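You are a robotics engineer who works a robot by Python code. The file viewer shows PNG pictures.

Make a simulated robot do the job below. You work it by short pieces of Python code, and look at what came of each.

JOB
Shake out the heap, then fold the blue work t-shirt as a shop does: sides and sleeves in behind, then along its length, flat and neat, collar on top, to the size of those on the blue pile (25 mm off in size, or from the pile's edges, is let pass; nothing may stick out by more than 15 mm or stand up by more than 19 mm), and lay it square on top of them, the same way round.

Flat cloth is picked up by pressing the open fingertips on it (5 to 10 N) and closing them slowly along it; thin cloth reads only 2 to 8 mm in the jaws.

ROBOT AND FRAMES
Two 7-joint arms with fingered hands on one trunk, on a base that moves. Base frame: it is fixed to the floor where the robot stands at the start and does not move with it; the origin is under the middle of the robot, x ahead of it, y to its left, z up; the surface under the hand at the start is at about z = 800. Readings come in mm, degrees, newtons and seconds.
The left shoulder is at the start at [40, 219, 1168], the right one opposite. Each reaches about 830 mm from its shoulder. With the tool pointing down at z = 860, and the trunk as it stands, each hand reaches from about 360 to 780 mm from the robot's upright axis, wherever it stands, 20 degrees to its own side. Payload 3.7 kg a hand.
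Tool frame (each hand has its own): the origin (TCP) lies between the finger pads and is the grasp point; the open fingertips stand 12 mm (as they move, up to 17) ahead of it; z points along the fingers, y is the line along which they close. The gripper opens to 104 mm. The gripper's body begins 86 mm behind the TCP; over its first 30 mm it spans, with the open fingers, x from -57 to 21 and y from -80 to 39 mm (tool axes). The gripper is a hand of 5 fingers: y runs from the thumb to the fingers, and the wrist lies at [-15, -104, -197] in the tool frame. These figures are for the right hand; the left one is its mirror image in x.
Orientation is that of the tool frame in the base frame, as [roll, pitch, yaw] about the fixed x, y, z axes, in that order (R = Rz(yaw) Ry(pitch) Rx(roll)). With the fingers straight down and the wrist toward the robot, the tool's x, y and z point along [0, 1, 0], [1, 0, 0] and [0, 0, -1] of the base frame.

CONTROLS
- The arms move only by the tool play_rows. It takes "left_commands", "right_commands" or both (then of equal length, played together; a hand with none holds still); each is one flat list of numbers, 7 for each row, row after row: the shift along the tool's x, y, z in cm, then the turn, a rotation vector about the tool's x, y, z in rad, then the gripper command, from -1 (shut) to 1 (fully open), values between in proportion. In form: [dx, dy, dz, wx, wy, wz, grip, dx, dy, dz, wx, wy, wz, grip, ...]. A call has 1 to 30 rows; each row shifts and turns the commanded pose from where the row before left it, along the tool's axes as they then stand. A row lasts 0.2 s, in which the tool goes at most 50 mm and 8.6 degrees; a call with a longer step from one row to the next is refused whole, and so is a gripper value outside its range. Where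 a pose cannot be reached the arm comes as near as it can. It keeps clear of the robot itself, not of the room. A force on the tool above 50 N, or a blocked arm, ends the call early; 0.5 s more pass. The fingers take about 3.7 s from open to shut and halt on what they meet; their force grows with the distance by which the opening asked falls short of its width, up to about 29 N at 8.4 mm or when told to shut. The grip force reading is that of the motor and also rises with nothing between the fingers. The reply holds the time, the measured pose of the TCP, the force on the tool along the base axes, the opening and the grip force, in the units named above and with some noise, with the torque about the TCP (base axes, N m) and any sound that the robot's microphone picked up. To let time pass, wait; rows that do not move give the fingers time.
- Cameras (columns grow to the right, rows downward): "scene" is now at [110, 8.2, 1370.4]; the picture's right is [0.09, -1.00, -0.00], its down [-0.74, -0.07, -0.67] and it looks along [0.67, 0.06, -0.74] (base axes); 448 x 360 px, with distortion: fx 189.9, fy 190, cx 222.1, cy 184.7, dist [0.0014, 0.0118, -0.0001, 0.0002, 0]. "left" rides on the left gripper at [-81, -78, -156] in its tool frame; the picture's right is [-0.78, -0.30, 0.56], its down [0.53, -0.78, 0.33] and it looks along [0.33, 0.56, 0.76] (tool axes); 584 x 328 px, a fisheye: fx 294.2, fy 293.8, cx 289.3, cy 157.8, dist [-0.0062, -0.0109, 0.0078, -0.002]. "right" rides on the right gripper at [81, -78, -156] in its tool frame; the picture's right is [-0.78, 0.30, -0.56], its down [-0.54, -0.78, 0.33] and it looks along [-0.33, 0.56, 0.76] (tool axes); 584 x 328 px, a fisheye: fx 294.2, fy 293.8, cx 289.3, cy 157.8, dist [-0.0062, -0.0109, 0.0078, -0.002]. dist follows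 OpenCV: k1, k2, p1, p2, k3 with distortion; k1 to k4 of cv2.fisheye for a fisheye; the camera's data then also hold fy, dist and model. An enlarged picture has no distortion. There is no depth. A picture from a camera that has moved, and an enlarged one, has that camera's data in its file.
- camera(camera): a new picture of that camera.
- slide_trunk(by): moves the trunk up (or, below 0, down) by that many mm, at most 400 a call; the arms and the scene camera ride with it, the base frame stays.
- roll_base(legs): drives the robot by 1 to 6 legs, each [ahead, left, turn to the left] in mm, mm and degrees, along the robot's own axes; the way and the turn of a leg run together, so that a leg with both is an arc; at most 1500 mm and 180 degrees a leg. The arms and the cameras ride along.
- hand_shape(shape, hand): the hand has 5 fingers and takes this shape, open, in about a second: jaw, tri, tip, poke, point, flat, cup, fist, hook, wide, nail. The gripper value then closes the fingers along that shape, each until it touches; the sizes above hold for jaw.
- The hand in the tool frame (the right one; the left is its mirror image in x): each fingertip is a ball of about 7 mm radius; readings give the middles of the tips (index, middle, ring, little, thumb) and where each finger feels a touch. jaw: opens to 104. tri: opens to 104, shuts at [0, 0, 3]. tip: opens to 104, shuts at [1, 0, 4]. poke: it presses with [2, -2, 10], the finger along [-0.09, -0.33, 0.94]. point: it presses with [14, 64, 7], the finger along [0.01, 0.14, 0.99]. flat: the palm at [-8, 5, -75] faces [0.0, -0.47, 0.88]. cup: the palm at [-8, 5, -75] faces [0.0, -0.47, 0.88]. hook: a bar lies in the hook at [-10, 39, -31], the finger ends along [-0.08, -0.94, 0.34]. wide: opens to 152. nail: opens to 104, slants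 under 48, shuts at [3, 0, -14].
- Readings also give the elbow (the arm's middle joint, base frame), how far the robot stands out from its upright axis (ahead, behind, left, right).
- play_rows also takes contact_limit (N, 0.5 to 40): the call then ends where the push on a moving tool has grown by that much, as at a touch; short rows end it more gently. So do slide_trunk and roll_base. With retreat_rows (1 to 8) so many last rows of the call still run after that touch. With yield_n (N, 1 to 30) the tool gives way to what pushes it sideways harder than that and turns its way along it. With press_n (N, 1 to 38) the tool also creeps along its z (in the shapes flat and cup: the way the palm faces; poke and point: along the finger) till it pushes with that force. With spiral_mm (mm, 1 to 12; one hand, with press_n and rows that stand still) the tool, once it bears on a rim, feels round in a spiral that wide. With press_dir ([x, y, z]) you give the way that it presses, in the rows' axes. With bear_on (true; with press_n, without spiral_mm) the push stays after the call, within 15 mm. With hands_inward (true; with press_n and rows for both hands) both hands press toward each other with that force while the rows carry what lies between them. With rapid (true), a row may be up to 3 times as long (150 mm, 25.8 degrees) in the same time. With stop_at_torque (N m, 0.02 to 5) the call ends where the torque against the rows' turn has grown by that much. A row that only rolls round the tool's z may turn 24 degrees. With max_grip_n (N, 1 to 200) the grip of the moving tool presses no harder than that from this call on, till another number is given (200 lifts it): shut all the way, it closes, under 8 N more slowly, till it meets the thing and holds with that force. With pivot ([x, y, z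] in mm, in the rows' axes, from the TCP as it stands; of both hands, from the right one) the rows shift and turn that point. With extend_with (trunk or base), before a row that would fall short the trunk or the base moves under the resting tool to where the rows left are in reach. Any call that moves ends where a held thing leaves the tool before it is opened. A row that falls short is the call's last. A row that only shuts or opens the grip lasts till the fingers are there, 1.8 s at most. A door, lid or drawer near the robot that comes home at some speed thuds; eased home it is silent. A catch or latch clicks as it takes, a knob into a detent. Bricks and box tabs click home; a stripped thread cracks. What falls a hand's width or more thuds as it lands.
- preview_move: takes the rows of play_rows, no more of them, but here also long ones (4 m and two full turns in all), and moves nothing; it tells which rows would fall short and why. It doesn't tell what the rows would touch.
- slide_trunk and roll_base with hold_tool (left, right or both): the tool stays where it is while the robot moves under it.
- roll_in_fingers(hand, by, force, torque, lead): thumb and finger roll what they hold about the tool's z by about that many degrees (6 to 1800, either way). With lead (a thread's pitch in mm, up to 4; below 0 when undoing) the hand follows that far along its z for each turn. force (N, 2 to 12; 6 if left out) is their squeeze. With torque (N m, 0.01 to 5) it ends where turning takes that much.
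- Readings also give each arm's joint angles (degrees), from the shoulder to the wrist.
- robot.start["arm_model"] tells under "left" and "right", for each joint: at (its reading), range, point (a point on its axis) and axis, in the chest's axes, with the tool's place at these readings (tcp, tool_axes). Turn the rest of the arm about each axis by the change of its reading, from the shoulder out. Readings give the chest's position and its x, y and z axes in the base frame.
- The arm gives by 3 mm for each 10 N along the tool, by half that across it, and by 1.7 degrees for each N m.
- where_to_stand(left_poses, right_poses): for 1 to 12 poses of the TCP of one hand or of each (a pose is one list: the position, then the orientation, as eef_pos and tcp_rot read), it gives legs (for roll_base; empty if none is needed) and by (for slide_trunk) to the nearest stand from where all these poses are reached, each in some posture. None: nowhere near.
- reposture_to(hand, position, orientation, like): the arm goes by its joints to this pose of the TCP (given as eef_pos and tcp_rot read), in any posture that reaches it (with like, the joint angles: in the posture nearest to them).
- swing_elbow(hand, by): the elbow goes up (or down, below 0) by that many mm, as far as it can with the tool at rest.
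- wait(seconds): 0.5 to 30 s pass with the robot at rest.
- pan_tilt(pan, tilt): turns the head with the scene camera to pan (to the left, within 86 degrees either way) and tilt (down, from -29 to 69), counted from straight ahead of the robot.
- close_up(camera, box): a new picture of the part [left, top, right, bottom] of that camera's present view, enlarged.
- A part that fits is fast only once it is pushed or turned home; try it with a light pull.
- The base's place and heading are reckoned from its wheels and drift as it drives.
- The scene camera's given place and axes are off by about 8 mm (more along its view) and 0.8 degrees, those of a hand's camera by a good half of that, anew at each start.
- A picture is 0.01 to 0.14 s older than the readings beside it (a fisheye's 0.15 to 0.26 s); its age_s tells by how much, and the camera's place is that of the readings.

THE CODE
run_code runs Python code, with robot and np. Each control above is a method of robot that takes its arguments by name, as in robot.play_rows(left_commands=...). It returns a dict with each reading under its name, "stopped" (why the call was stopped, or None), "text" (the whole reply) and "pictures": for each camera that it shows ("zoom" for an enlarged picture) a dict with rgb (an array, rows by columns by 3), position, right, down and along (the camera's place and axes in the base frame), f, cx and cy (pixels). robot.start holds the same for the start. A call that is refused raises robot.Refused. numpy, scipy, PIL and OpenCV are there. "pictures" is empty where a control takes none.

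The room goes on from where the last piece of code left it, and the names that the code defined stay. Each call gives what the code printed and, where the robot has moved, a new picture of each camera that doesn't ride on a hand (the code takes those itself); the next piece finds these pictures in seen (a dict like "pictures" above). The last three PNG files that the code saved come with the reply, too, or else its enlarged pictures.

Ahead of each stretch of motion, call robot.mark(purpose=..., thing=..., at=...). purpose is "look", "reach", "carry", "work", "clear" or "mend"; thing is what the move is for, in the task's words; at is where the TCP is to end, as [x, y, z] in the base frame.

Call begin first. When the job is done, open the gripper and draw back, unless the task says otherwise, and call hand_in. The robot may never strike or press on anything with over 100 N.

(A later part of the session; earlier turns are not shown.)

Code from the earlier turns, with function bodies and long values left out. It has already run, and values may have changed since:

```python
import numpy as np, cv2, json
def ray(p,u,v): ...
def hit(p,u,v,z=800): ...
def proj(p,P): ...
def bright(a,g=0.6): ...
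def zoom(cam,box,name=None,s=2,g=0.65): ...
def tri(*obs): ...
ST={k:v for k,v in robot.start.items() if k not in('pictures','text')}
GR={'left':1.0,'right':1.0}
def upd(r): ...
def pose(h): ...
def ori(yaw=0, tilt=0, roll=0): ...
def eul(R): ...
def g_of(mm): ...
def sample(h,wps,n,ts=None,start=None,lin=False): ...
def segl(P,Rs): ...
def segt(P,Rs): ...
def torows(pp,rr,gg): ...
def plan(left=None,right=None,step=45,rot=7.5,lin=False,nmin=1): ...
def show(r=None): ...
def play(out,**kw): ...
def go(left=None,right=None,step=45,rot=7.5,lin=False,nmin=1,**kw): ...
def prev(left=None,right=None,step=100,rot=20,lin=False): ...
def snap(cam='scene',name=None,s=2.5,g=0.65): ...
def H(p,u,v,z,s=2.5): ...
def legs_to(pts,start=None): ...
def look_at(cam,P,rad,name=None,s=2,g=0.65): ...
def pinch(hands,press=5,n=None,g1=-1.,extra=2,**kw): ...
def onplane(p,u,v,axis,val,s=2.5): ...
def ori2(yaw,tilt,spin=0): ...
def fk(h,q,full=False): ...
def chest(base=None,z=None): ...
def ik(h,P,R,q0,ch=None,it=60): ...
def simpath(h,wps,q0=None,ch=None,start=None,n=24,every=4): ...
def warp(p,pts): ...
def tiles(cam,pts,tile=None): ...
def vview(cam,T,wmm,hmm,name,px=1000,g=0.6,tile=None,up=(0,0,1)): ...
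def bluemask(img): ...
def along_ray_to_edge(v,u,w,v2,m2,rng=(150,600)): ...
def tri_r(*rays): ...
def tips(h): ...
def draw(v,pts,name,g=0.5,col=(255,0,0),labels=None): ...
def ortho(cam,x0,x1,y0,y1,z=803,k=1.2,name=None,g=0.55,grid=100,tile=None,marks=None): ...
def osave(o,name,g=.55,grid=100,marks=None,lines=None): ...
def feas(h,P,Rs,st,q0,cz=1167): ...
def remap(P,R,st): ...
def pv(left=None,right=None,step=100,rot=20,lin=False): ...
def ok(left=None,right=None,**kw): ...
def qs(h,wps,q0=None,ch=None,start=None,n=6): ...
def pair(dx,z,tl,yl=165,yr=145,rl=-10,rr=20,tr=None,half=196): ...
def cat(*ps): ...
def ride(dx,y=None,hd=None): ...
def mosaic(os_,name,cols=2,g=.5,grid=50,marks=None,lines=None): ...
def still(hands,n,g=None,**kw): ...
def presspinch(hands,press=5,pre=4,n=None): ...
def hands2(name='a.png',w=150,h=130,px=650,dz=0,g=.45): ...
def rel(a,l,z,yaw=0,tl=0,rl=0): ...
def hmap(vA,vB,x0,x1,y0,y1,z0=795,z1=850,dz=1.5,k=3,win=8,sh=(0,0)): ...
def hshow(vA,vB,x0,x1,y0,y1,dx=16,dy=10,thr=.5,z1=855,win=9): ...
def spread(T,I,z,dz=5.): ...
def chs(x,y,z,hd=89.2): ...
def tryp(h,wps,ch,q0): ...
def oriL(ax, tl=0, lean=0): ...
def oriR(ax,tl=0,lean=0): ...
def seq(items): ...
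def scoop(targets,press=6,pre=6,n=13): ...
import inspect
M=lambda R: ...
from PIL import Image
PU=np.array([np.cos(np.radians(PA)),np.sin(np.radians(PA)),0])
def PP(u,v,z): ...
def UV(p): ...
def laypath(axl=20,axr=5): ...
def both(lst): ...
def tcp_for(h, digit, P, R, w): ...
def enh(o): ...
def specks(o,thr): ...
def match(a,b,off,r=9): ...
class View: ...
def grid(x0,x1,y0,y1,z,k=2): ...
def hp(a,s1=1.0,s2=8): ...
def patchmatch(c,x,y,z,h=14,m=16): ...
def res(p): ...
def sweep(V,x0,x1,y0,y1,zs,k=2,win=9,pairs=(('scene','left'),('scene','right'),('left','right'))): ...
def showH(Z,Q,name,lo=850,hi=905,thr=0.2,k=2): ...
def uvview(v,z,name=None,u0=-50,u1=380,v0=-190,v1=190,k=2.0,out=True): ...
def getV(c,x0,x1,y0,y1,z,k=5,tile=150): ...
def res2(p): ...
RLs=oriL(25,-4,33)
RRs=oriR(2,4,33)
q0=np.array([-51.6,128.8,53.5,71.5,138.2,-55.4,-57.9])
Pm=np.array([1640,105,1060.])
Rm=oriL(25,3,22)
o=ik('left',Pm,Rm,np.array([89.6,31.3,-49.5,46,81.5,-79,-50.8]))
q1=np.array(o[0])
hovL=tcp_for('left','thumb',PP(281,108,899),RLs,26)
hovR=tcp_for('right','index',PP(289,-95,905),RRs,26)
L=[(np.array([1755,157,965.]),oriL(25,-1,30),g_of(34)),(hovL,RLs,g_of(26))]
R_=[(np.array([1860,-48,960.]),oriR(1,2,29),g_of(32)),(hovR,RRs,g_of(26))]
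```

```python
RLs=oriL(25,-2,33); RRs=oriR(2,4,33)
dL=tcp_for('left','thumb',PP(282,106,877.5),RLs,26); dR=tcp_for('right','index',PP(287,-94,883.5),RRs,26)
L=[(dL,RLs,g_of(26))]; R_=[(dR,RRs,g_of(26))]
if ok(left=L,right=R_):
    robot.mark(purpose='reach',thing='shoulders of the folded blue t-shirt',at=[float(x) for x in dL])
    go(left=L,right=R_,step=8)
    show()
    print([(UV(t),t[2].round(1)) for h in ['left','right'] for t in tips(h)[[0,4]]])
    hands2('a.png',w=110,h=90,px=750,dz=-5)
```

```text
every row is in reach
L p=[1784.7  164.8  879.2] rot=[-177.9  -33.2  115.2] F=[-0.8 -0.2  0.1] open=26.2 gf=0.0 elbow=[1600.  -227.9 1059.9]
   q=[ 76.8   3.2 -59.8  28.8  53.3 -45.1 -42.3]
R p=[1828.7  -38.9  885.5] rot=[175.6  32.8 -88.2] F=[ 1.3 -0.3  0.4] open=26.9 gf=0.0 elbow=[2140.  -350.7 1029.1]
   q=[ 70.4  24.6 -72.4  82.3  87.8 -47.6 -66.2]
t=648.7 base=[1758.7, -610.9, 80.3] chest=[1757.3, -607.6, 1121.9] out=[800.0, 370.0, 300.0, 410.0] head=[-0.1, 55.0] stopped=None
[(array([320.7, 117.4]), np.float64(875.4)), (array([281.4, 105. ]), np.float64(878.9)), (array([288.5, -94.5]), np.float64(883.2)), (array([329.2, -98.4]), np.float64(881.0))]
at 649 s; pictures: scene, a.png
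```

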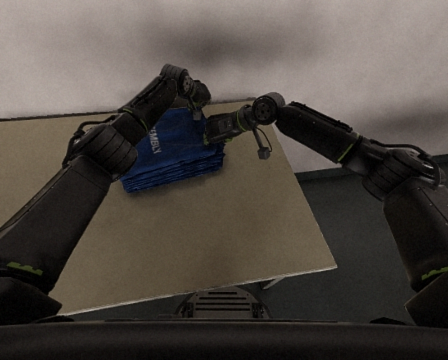

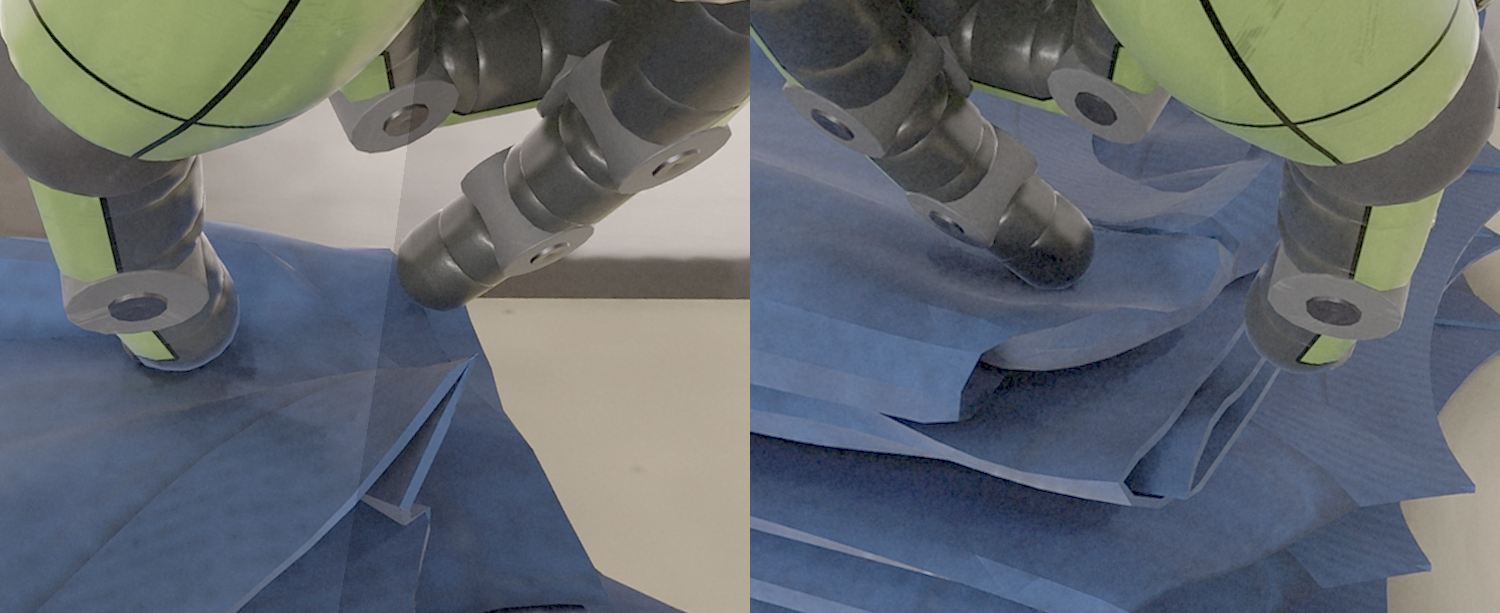

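```python
def wp(h,digit,u,v,z,ax,dz,w):
    # dz: how much lower the outer digit stands than the inner
    t=np.degrees(np.arcsin(np.clip(dz/((w+16)*0.84),-0.4,0.4)))
    R=oriL(ax,-t+1.6,33) if h=='left' else oriR(ax,t+0.3,33)
    return (tcp_for(h,digit,PP(u,v,z),R,w),R,g_of(w))
L=[wp('left','thumb',282,105,874,25,1.0,20),wp('left','thumb',282,105,873.5,25,1.5,12),wp('left','thumb',282,105,873.5,25,1.0,5)]
R_=[wp('right','index',287,-94,880.5,2,0,20),wp('right','index',287,-94,879.5,2,1.5,12),wp('right','index',287,-94,879.5,2,1.5,5)]
L[-1]=(L[-1][0],L[-1][1],-1); R_[-1]=(R_[-1][0],R_[-1][1],-1)
if ok(left=L,right=R_):
    go(left=L[:1],right=R_[:1],nmin=3)
    go(left=L[1:],right=R_[1:],nmin=3)
    still(['left','right'],2)
    show()
    print([(UV(t),t[2].round(1)) for h in ['left','right'] for t in tips(h)[[0,4]]])
    hands2('a.png',w=110,h=90,px=750,dz=-5)
```

```text
every row is in reach
L p=[1775.6  159.2  874.8] rot=[-178.6  -32.8  115.1] F=[-0.4 -0.2 -0.3] open=0.0 gf=29.0 elbow=[1577.9 -226.8 1049.2]
   q=[ 74.7   7.  -59.8  35.6  52.5 -46.3 -40.1]
R p=[1817.9  -39.2  881.8] rot=[175.1  32.9 -87.8] F=[ 1.5 -0.2  0.5] open=5.8 gf=28.6 elbow=[2133. -348. 1026.]
   q=[ 69.9  23.3 -72.5  81.5  87.7 -47.1 -66.6]
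t=652.7 base=[1758.7, -610.9, 80.3] chest=[1757.3, -607.3, 1121.8] out=[790.0, 370.0, 320.0, 400.0] head=[-0.1, 55.0] stopped=None
[(array([281.5,  97.2]), np.float64(875.0)), (array([297.4, 114.2]), np.float64(879.7)), (array([291.1, -95.7]), np.float64(878.6)), (array([304.1, -97.4]), np.float64(880.6))]
at 655 s; pictures: scene, a.png
```

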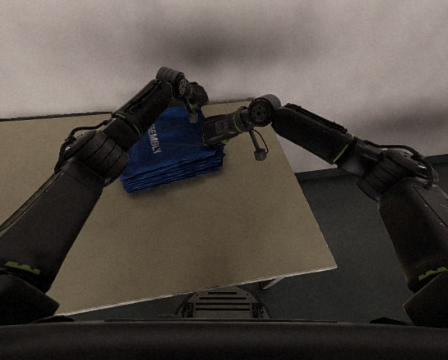

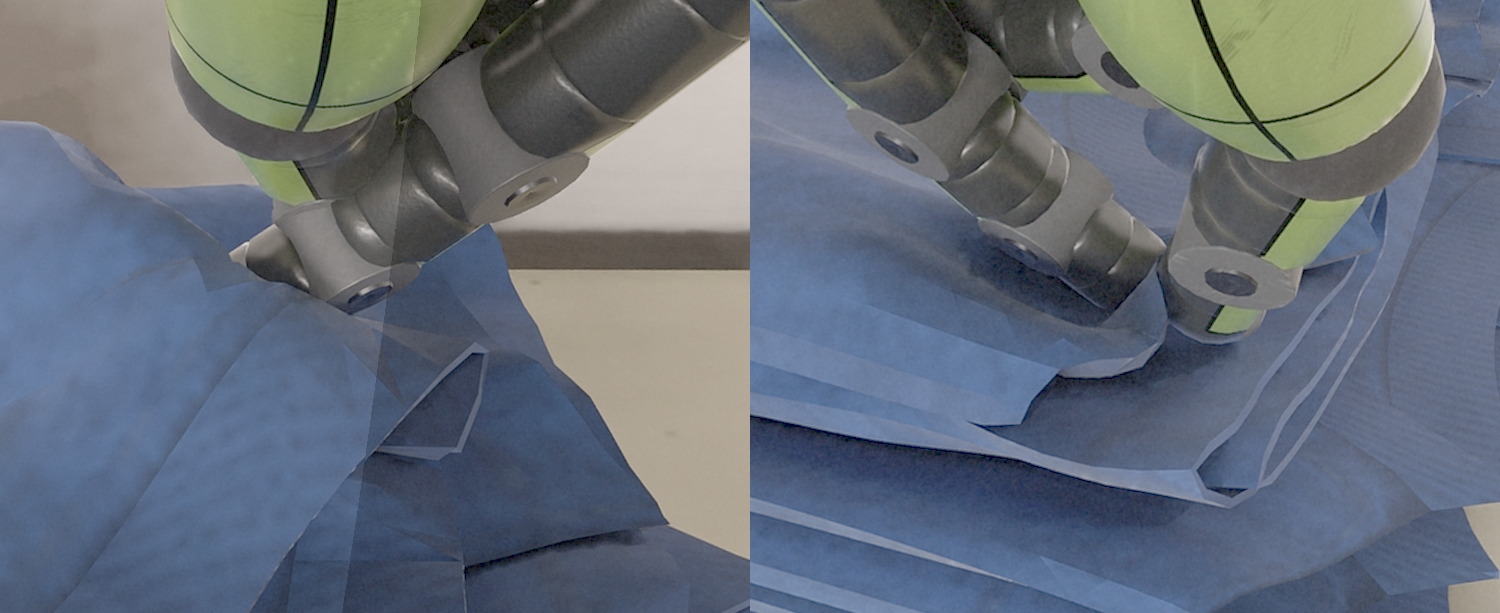

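```python
hands2('a.png',w=230,h=170,px=750,dz=-5)
a=getV('left',1680,1900,20,260,872,k=4,tile=120); b=getV('right',1700,1920,-140,80,872,k=4,tile=120); c_=getV('scene',1680,1920,-140,260,872,k=4,tile=120)
Image.fromarray(np.concatenate([uvview(a,872,u0=200,u1=370,v0=20,v1=190,k=4,out=False),uvview(c_,872,u0=200,u1=370,v0=20,v1=190,k=4,out=False)],1)).save('b.png')
Image.fromarray(np.concatenate([uvview(b,872,u0=200,u1=370,v0=-170,v1=0,k=4,out=False),uvview(c_,872,u0=200,u1=370,v0=-170,v1=0,k=4,out=False)],1)).save('c.png')
print(ST['text'])
```

```text
Traceback (most recent call last):
  File "code233", line 5, in <module>
    print(ST['text'])
          ~~^^^^^^^^
KeyError: 'text'
at 670 s; pictures: a.png, b.png, c.png
```

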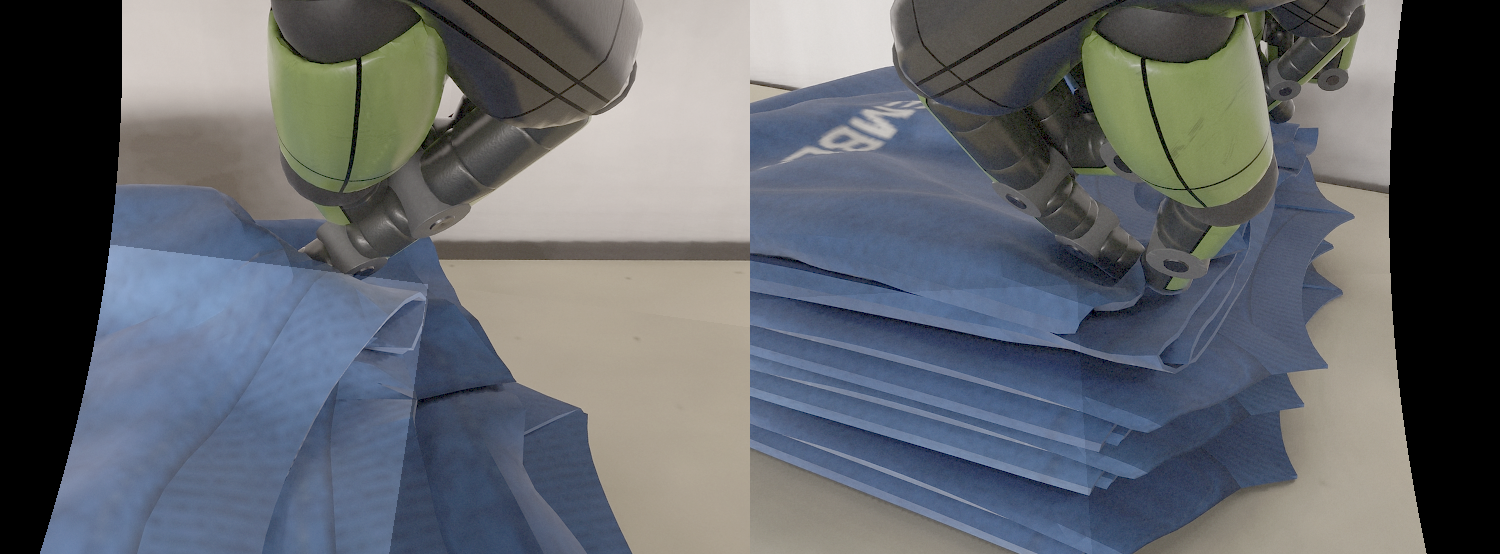

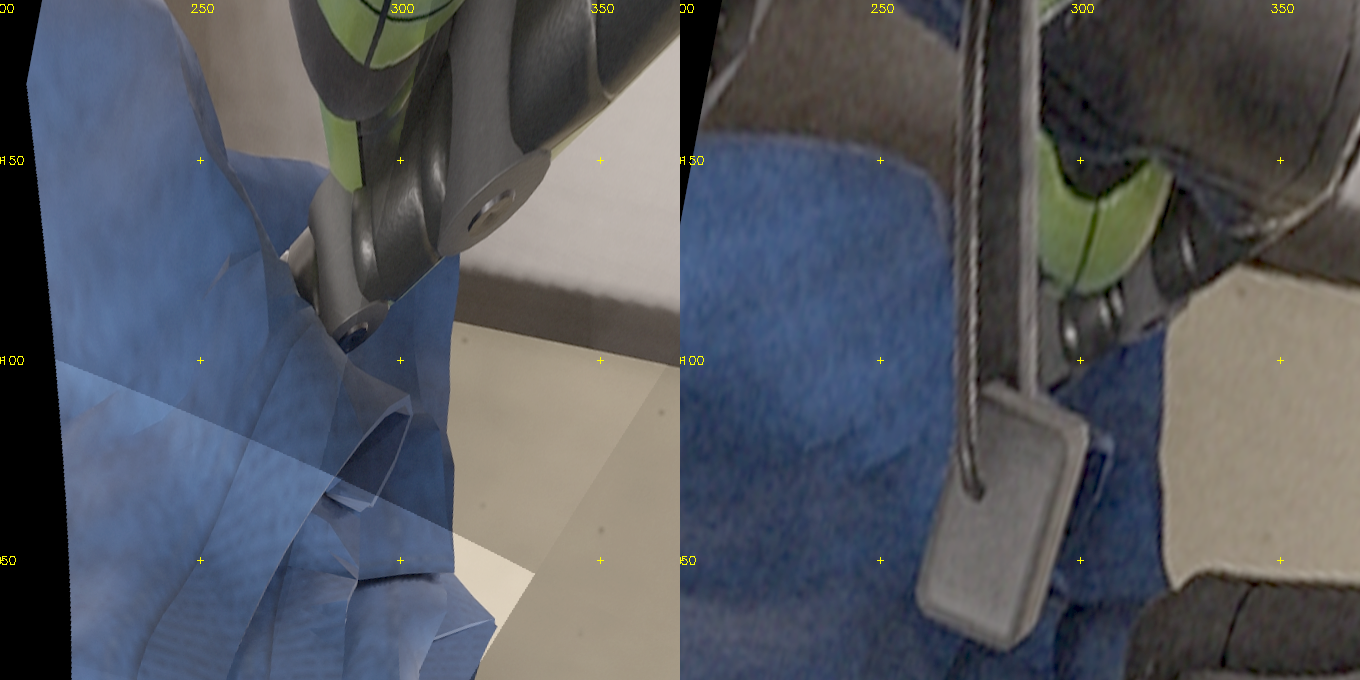

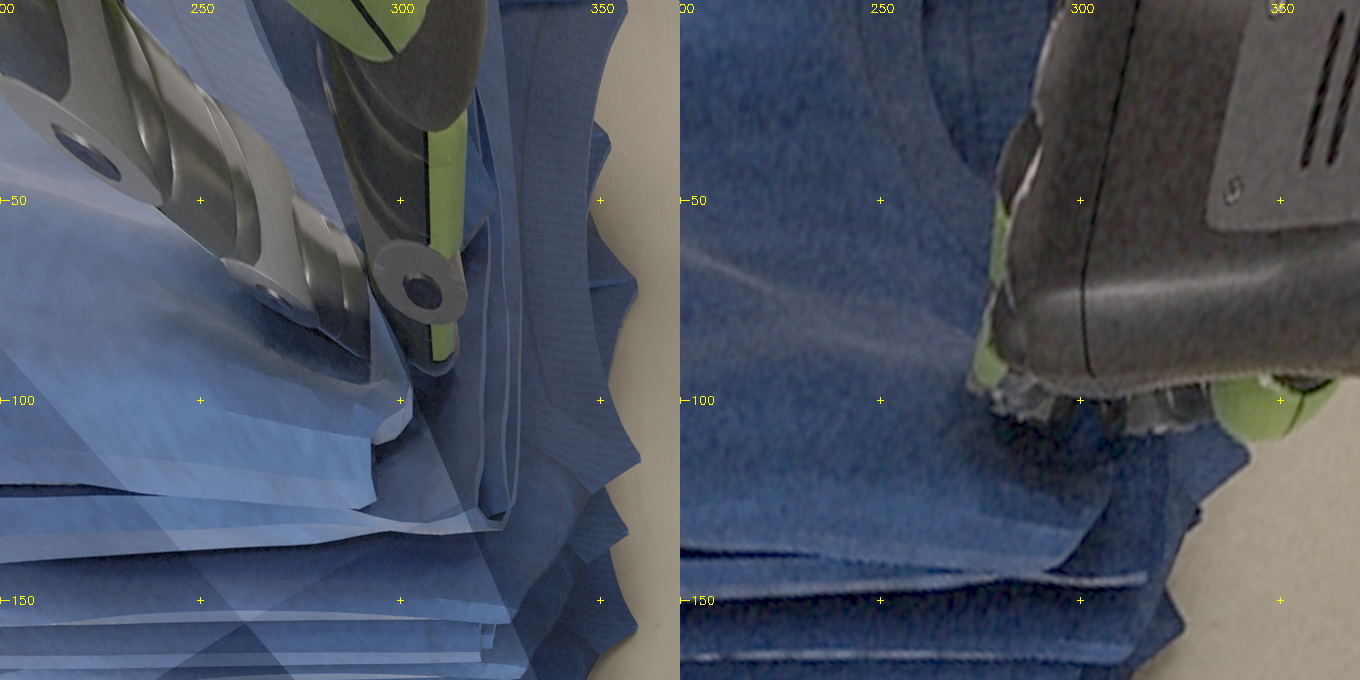

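```python
pl,Rl=pose('left')
L=[(pl+PU*8+[0,0,28],Rl,-1),(pl+PU*4+[0,0,38],Rl,g_of(34))]
if ok(left=L):
    robot.mark(purpose='mend',thing='far shoulder of the folded blue t-shirt',at=[float(x) for x in L[-1][0]])
    go(left=L[:1],step=12); go(left=L[1:],nmin=5)
    show()
    print([(UV(t),t[2].round(1)) for h in ['left','right'] for t in tips(h)[[0,4]]])
    hands2('a.png',w=190,h=150,px=750,dz=-25)
    a=getV('left',1680,1900,20,260,872,k=4,tile=120); c_=getV('scene',1640,1920,-140,260,872,k=4,tile=140)
    Image.fromarray(np.concatenate([uvview(a,872,u0=180,u1=370,v0=20,v1=190,k=4,out=False),uvview(c_,872,u0=180,u1=370,v0=20,v1=190,k=4,out=False)],1)).save('b.png')
    print(UV(a.C),a.C[2])
```

```text
every row is in reach
L p=[1778.9  160.4  912.8] rot=[-178.6  -32.8  115.1] F=[-0.8 -0.2 -0.2] open=30.7 gf=0.0 elbow=[1577.1 -222.9 1070.1]
   q=[ 78.9   7.4 -62.2  36.5  55.5 -49.4 -38.9]
R p=[1818.   -39.3  881.8] rot=[175.1  32.9 -87.9] F=[ 1.6 -0.2  0.3] open=5.8 gf=28.9 elbow=[2133.  -347.9 1025. ]
   q=[ 70.   23.3 -72.4  81.6  87.7 -47.2 -66.5]
t=674.5 base=[1758.7, -610.9, 80.3] chest=[1757.2, -607.6, 1121.2] out=[800.0, 370.0, 320.0, 400.0] head=[-0.1, 55.0] stopped=None
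[(array([318.4, 115.3]), np.float64(907.4)), (array([270.3, 102.4]), np.float64(911.5)), (array([291.2, -95.8]), np.float64(878.6)), (array([304.2, -97.6]), np.float64(880.6))]
[262.4 -60.7] 1001.2
at 675 s; pictures: scene, a.png, b.png
```

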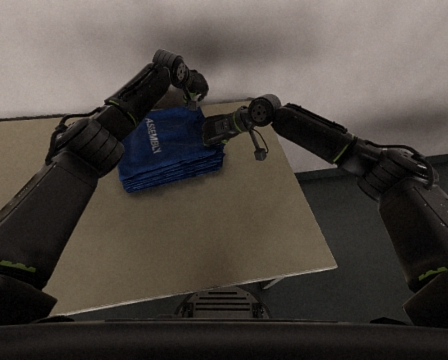

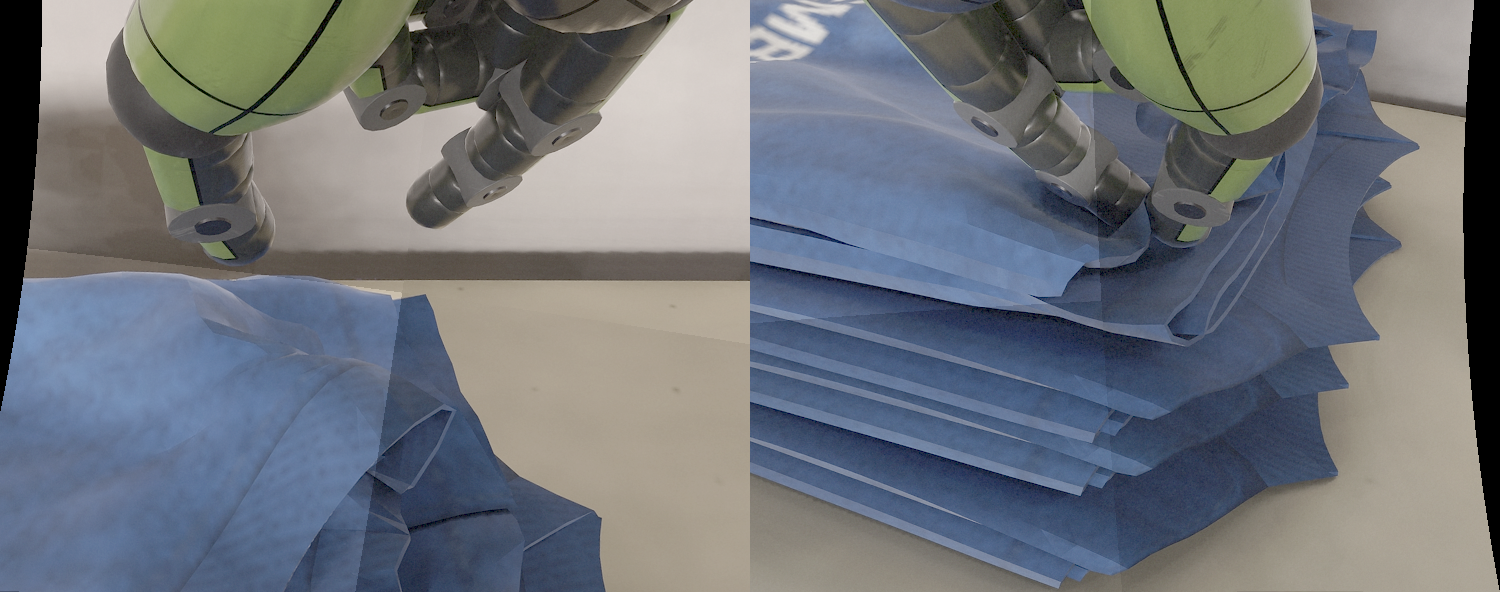

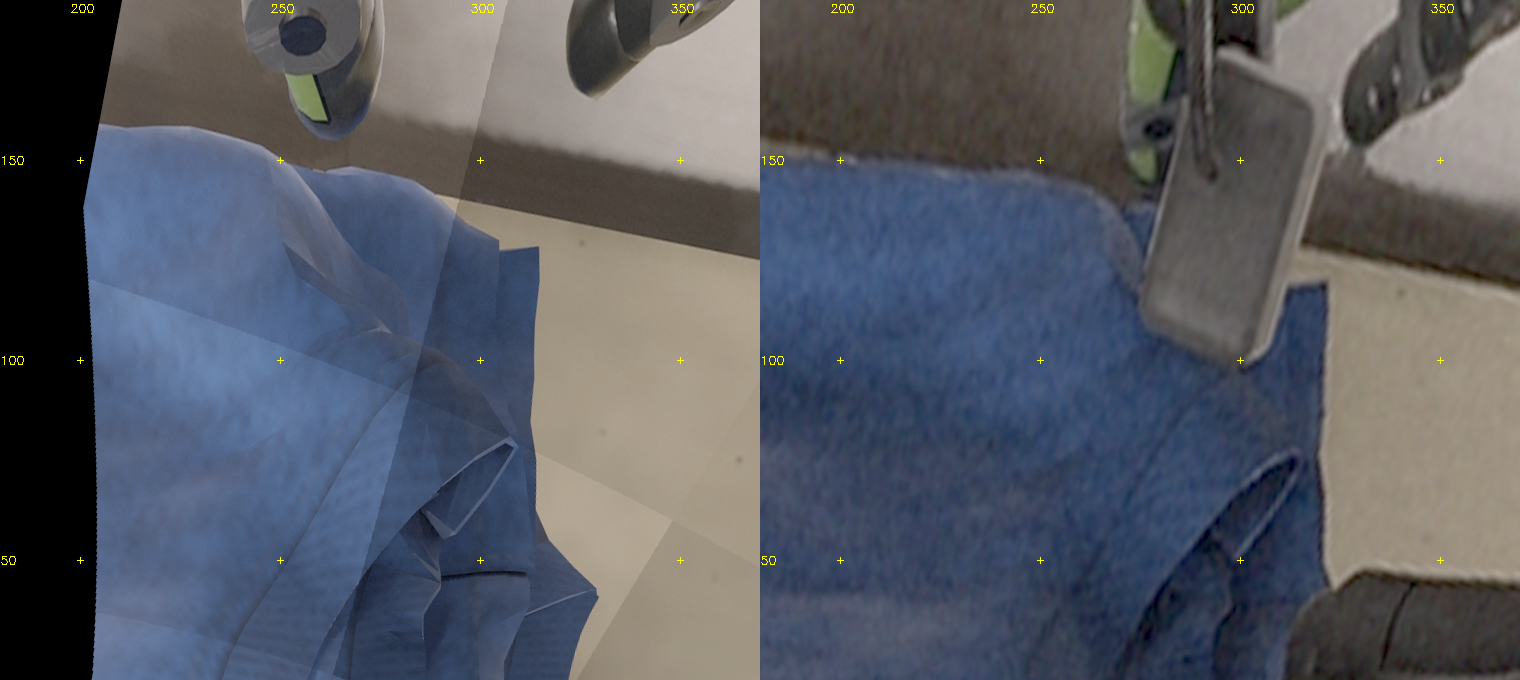

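```python
w0=wp('left','thumb',267,91,877,48,0.5,28)
if ok(left=[(w0[0]+[0,0,22],w0[1],w0[2]),w0]):
    robot.mark(purpose='mend',thing='far shoulder of the folded blue t-shirt',at=[float(x) for x in w0[0]])
    go(left=[(w0[0]+[0,0,22],w0[1],w0[2]),w0],step=10,rot=6)
    r=upd(robot.play_rows(left_commands=[0,0,0,0,0,0,float(GR['left'])]*6,press_n=3.5))
    show()
    print([(UV(t),t[2].round(1)) for h in ['left'] for t in tips(h)[[0,4]]])
    print([l for l in r['text'].split('\n') if 'ouch' in l or 'press' in l])
    vview('left',pose('left')[0]+[0,0,-5],130,95,'a.png',px=1000)
    vview('scene',pose('left')[0]+[0,0,-5],200,150,'b.png',px=800)
```

```text
every row is in reach
L p=[1769.   156.6  875.9] rot=[178.8 -33.3 138.2] F=[ 0.1 -1.3  2.6] open=26.4 gf=0.0 elbow=[1595.1 -227.8 1052.2]
   q=[ 76.    4.3 -67.4  37.   33.3 -51.4  -3.3]
R p=[1818.3  -39.5  881.9] rot=[175.1  32.9 -87.9] F=[ 1.2 -0.4  0.5] open=5.8 gf=28.9 elbow=[2133.  -347.9 1025. ]
   q=[ 70.   23.2 -72.4  81.4  87.7 -47.2 -66.7]
t=680.1 base=[1758.7, -610.9, 80.3] chest=[1757.5, -608.3, 1121.3] out=[800.0, 370.0, 300.0, 400.0] head=[-0.1, 55.0] stopped=None
[(array([300.9, 119.5]), np.float64(872.2)), (array([267.,  93.]), np.float64(872.1))]
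[]
at 680 s; pictures: scene, a.png, b.png
```

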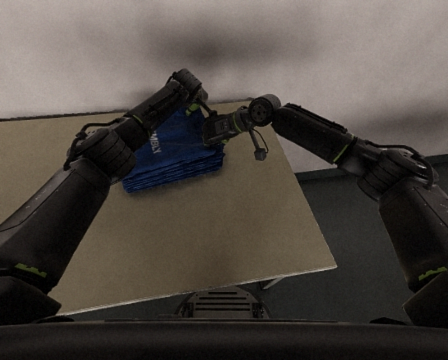

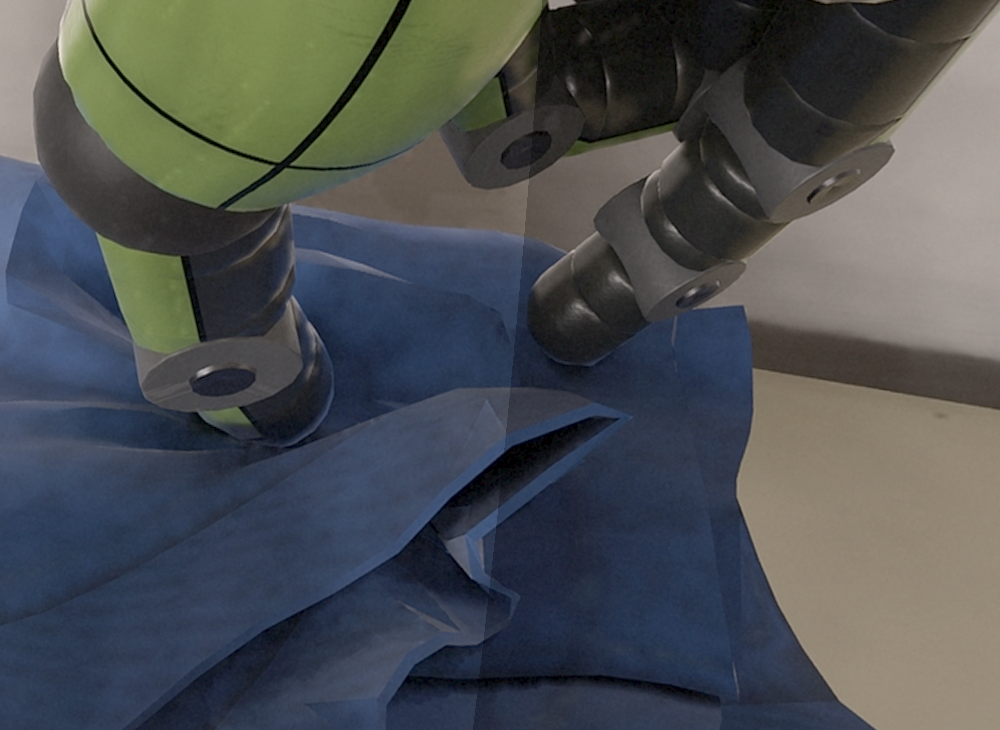

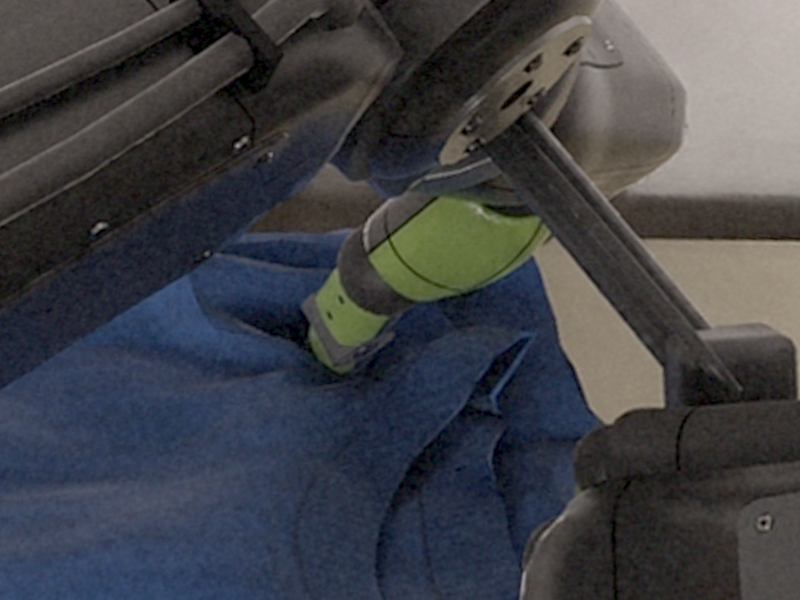

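```python
tb=tips('left')[4]; u_,v_=UV(tb)
w1=wp('left','thumb',u_,v_,tb[2]-0.5,48,0.8,8)
out=plan([w1],None,nmin=4)
rows=out['left'][0].tolist()+[[0,0,0,0,0,0,-1]]*2
print(np.round(rows,3))
r=upd(robot.play_rows(left_commands=[float(x) for q_ in rows for x in q_],press_n=3.5,max_grip_n=14)); GR['left']=-1.
show()
print([(UV(t),t[2].round(1)) for h in ['left'] for t in tips(h)[[0,4]]])
vview('left',pose('left')[0]+[0,0,-5],130,95,'a.png',px=1000)
vview('scene',pose('left')[0]+[0,0,-5],200,150,'b.png',px=800)
```

```text
[[-0.  -0.2  0.   0.  -0.   0.  -0.6]
 [-0.  -0.2  0.   0.  -0.   0.  -0.7]
 [-0.  -0.2  0.   0.  -0.   0.  -0.8]
 [-0.  -0.2  0.1  0.  -0.   0.  -0.8]
 [ 0.   0.   0.   0.   0.   0.  -1. ]
 [ 0.   0.   0.   0.   0.   0.  -1. ]]
L p=[1761.6  150.4  873.7] rot=[-179.2  -32.9  138.1] F=[0.5 1.8 4.7] open=11.5 gf=13.9 elbow=[1589.1 -228.1 1051. ]
   q=[ 75.7   5.4 -67.4  39.   33.4 -54.2  -3. ]
R p=[1818.3  -39.4  881.9] rot=[175.1  32.9 -87.9] F=[ 1.5 -0.3  0.5] open=5.8 gf=29.1 elbow=[2133.  -347.9 1025. ]
   q=[ 70.   23.3 -72.4  81.5  87.7 -47.2 -66.6]
t=682.0 base=[1758.7, -610.8, 80.3] chest=[1757.6, -608.0, 1121.3] out=[780.0, 370.0, 310.0, 400.0] head=[-0.1, 55.0] stopped=None
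[(array([283.6, 102.8]), np.float64(869.7)), (array([269.4,  94.5]), np.float64(872.6))]
at 682 s; pictures: scene, a.png, b.png
```

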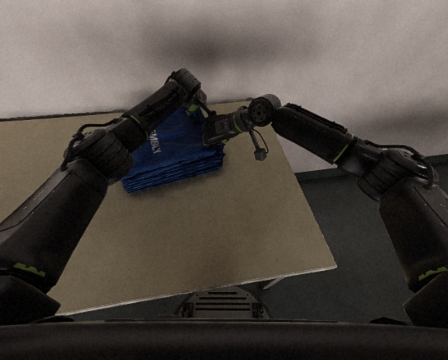

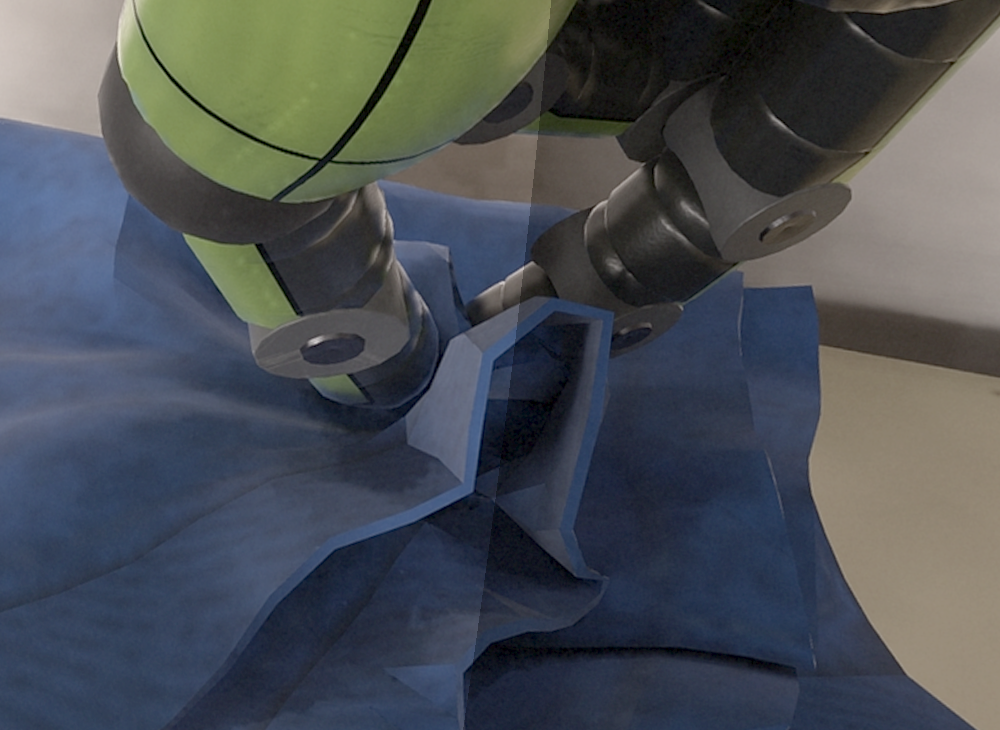

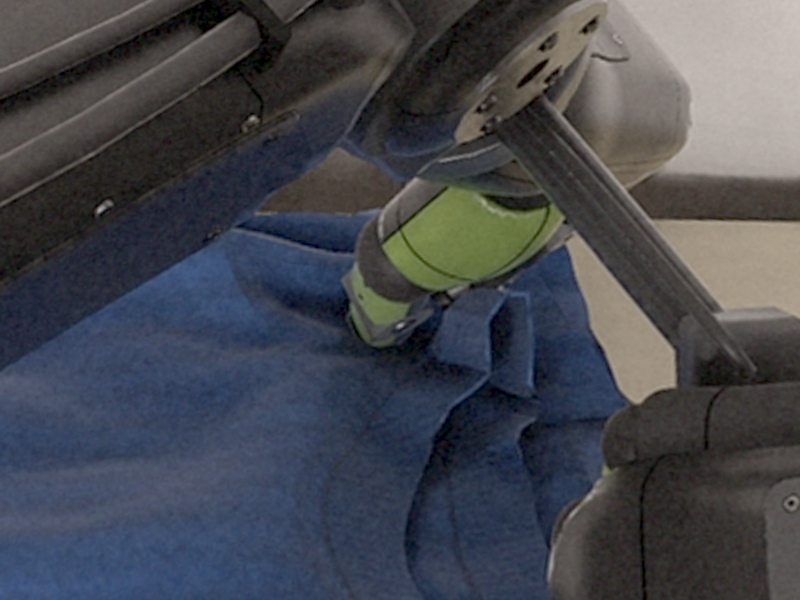

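```python
pl,Rl=pose('left'); pr,Rr=pose('right'); print(UV(pl),UV(pr))
L=[(pl+[0,0,9],Rl,-1),(PP(303,102,888),oriL(35,0,33),-1)]
R_=[(pr+[0,0,5],Rr,-1),(PP(313,-96,891),oriR(3,6,33),-1)]
if ok(left=L,right=R_):
    robot.mark(purpose='work',thing='top half of the folded blue t-shirt, drawn out to the pile\'s length',at=[float(x) for x in L[-1][0]])
    go(left=L,right=R_,step=5,rot=2.5)
    show()
    hands2('a.png',w=190,h=150,px=750,dz=-10)
    vs=getV('scene',1420,1920,-240,300,870,k=2.5,tile=200)
    Image.fromarray(np.concatenate([uvview(vs,880),uvview(vs,861)],1)).save('b.png')
```

```text
[276.8 100.2] [297.6 -96.8]
every row is in reach
L p=[1785.7  157.3  885.1] rot=[-180.   -33.   124.8] F=[-1.3 -0.5 -0.3] open=11.3 gf=14.1 elbow=[1589.1 -227.1 1054.9]
   q=[ 76.2   5.2 -63.9  36.8  43.9 -47.9 -22.5]
R p=[1833.   -35.9  890.8] rot=[173.8  32.9 -87.4] F=[ 0.8 -0.5  0. ] open=5.8 gf=29.4 elbow=[2140.1 -351.9 1025.2]
   q=[ 69.6  24.7 -70.   80.5  91.7 -49.1 -71.6]
t=687.2 base=[1758.7, -610.9, 80.3] chest=[1757.4, -607.5, 1120.9] out=[790.0, 370.0, 310.0, 410.0] head=[-0.1, 55.0] stopped=None
at 688 s; pictures: scene, a.png, b.png
```

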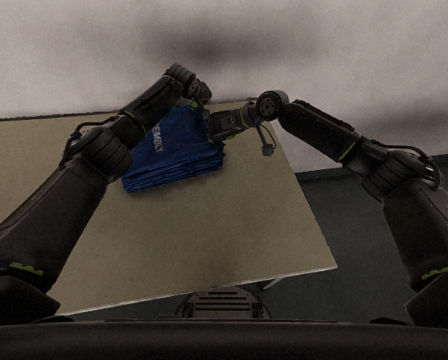

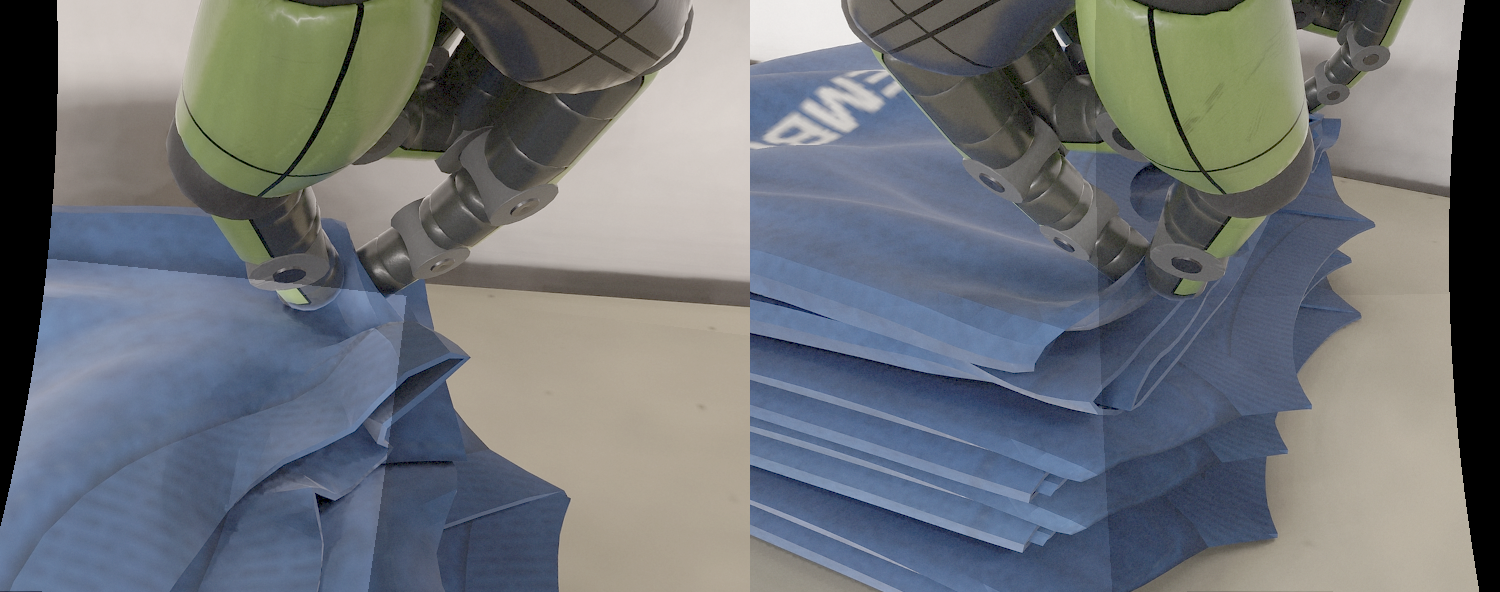

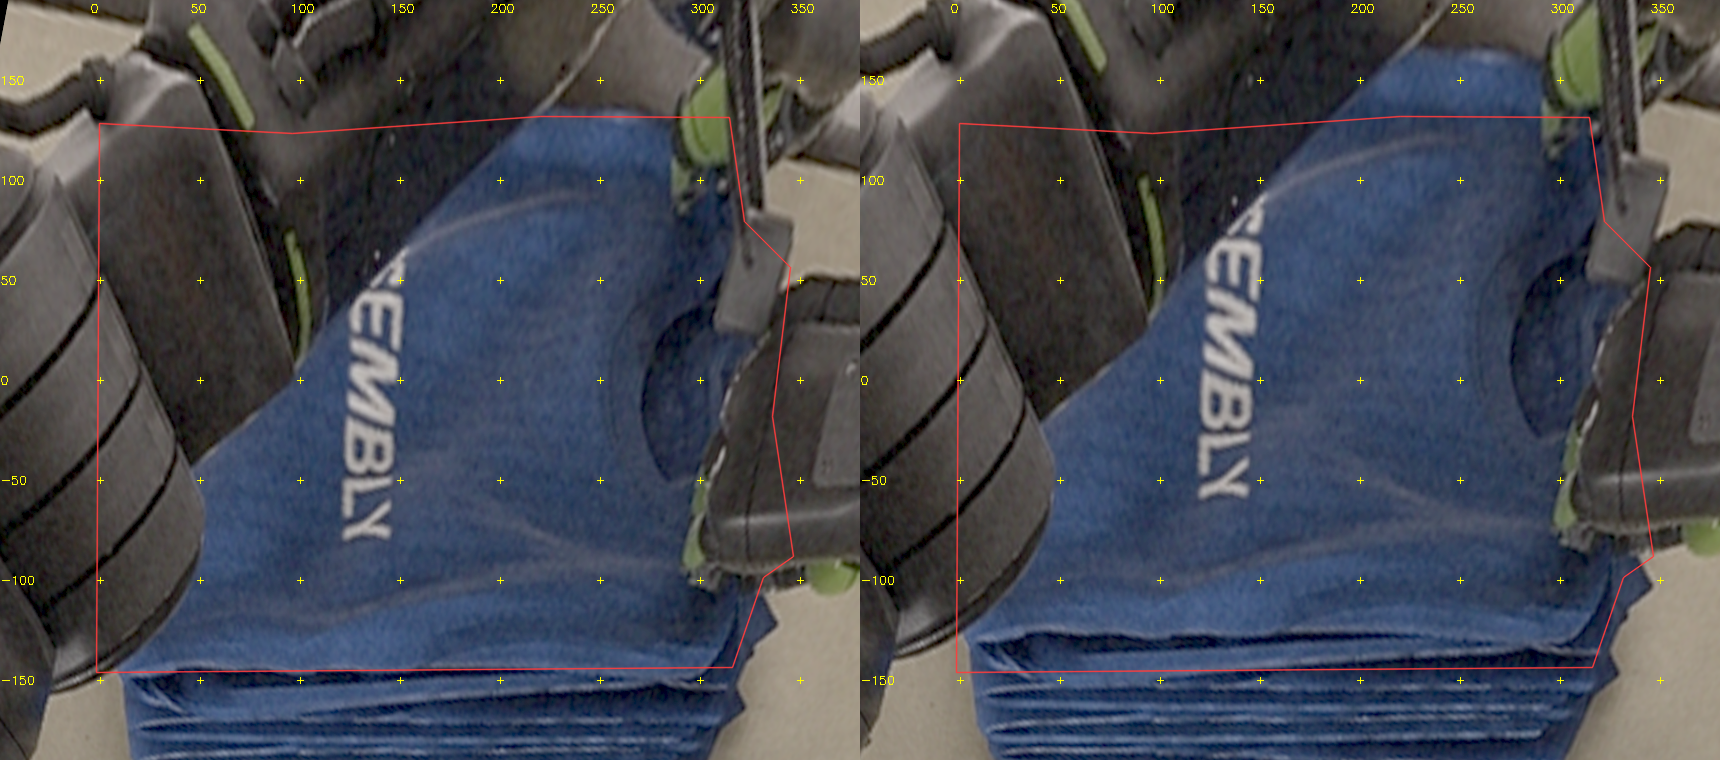

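```python
L=[(PP(319,103,887),oriL(29,1,33),-1)]
R_=[(PP(329,-97,889),oriR(4,8,33),-1)]
if ok(left=L,right=R_):
    robot.mark(purpose='work',thing='top half of the folded blue t-shirt, drawn out to the pile\'s length',at=[float(x) for x in L[-1][0]])
    go(left=L,right=R_,step=4,rot=2)
    show()
    hands2('a.png',w=190,h=150,px=750,dz=-10)
    vs=getV('scene',1420,1920,-240,300,870,k=2.5,tile=200)
    Image.fromarray(np.concatenate([uvview(vs,880),uvview(vs,861)],1)).save('b.png')
    a=getV('left',1740,1920,20,260,872,k=4,tile=120); b=getV('right',1740,1950,-140,80,872,k=4,tile=120)
    Image.fromarray(np.concatenate([uvview(a,878,u0=240,u1=400,v0=0,v1=170,k=4,out=False),uvview(b,878,u0=240,u1=400,v0=-170,v1=0,k=4,out=False)],1)).save('c.png')
    print(UV(a.C),a.C[2],UV(b.C),b.C[2])
```

```text
every row is in reach
L p=[1803.4  161.   886.8] rot=[178.9 -32.8 119.2] F=[-1.1 -0.6 -0.5] open=11.3 gf=13.6 elbow=[1601.8 -228.  1059. ]
   q=[ 76.8   2.8 -61.3  31.5  50.4 -44.5 -34.4]
R p=[1849.6  -34.1  888.6] rot=[172.   32.9 -85.6] F=[ 0.8 -0.5  0.2] open=5.8 gf=28.5 elbow=[2145.1 -358.  1019.1]
   q=[ 68.   25.6 -67.   77.6  97.4 -51.8 -80.3]
t=689.1 base=[1758.7, -610.9, 80.3] chest=[1757.7, -607.6, 1120.9] out=[800.0, 370.0, 290.0, 420.0] head=[-0.1, 55.0] stopped=None
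[291.2 -66.8] 972.5 [ 410.6 -253.5] 965.6
at 691 s; pictures: scene, a.png, b.png, c.png
```

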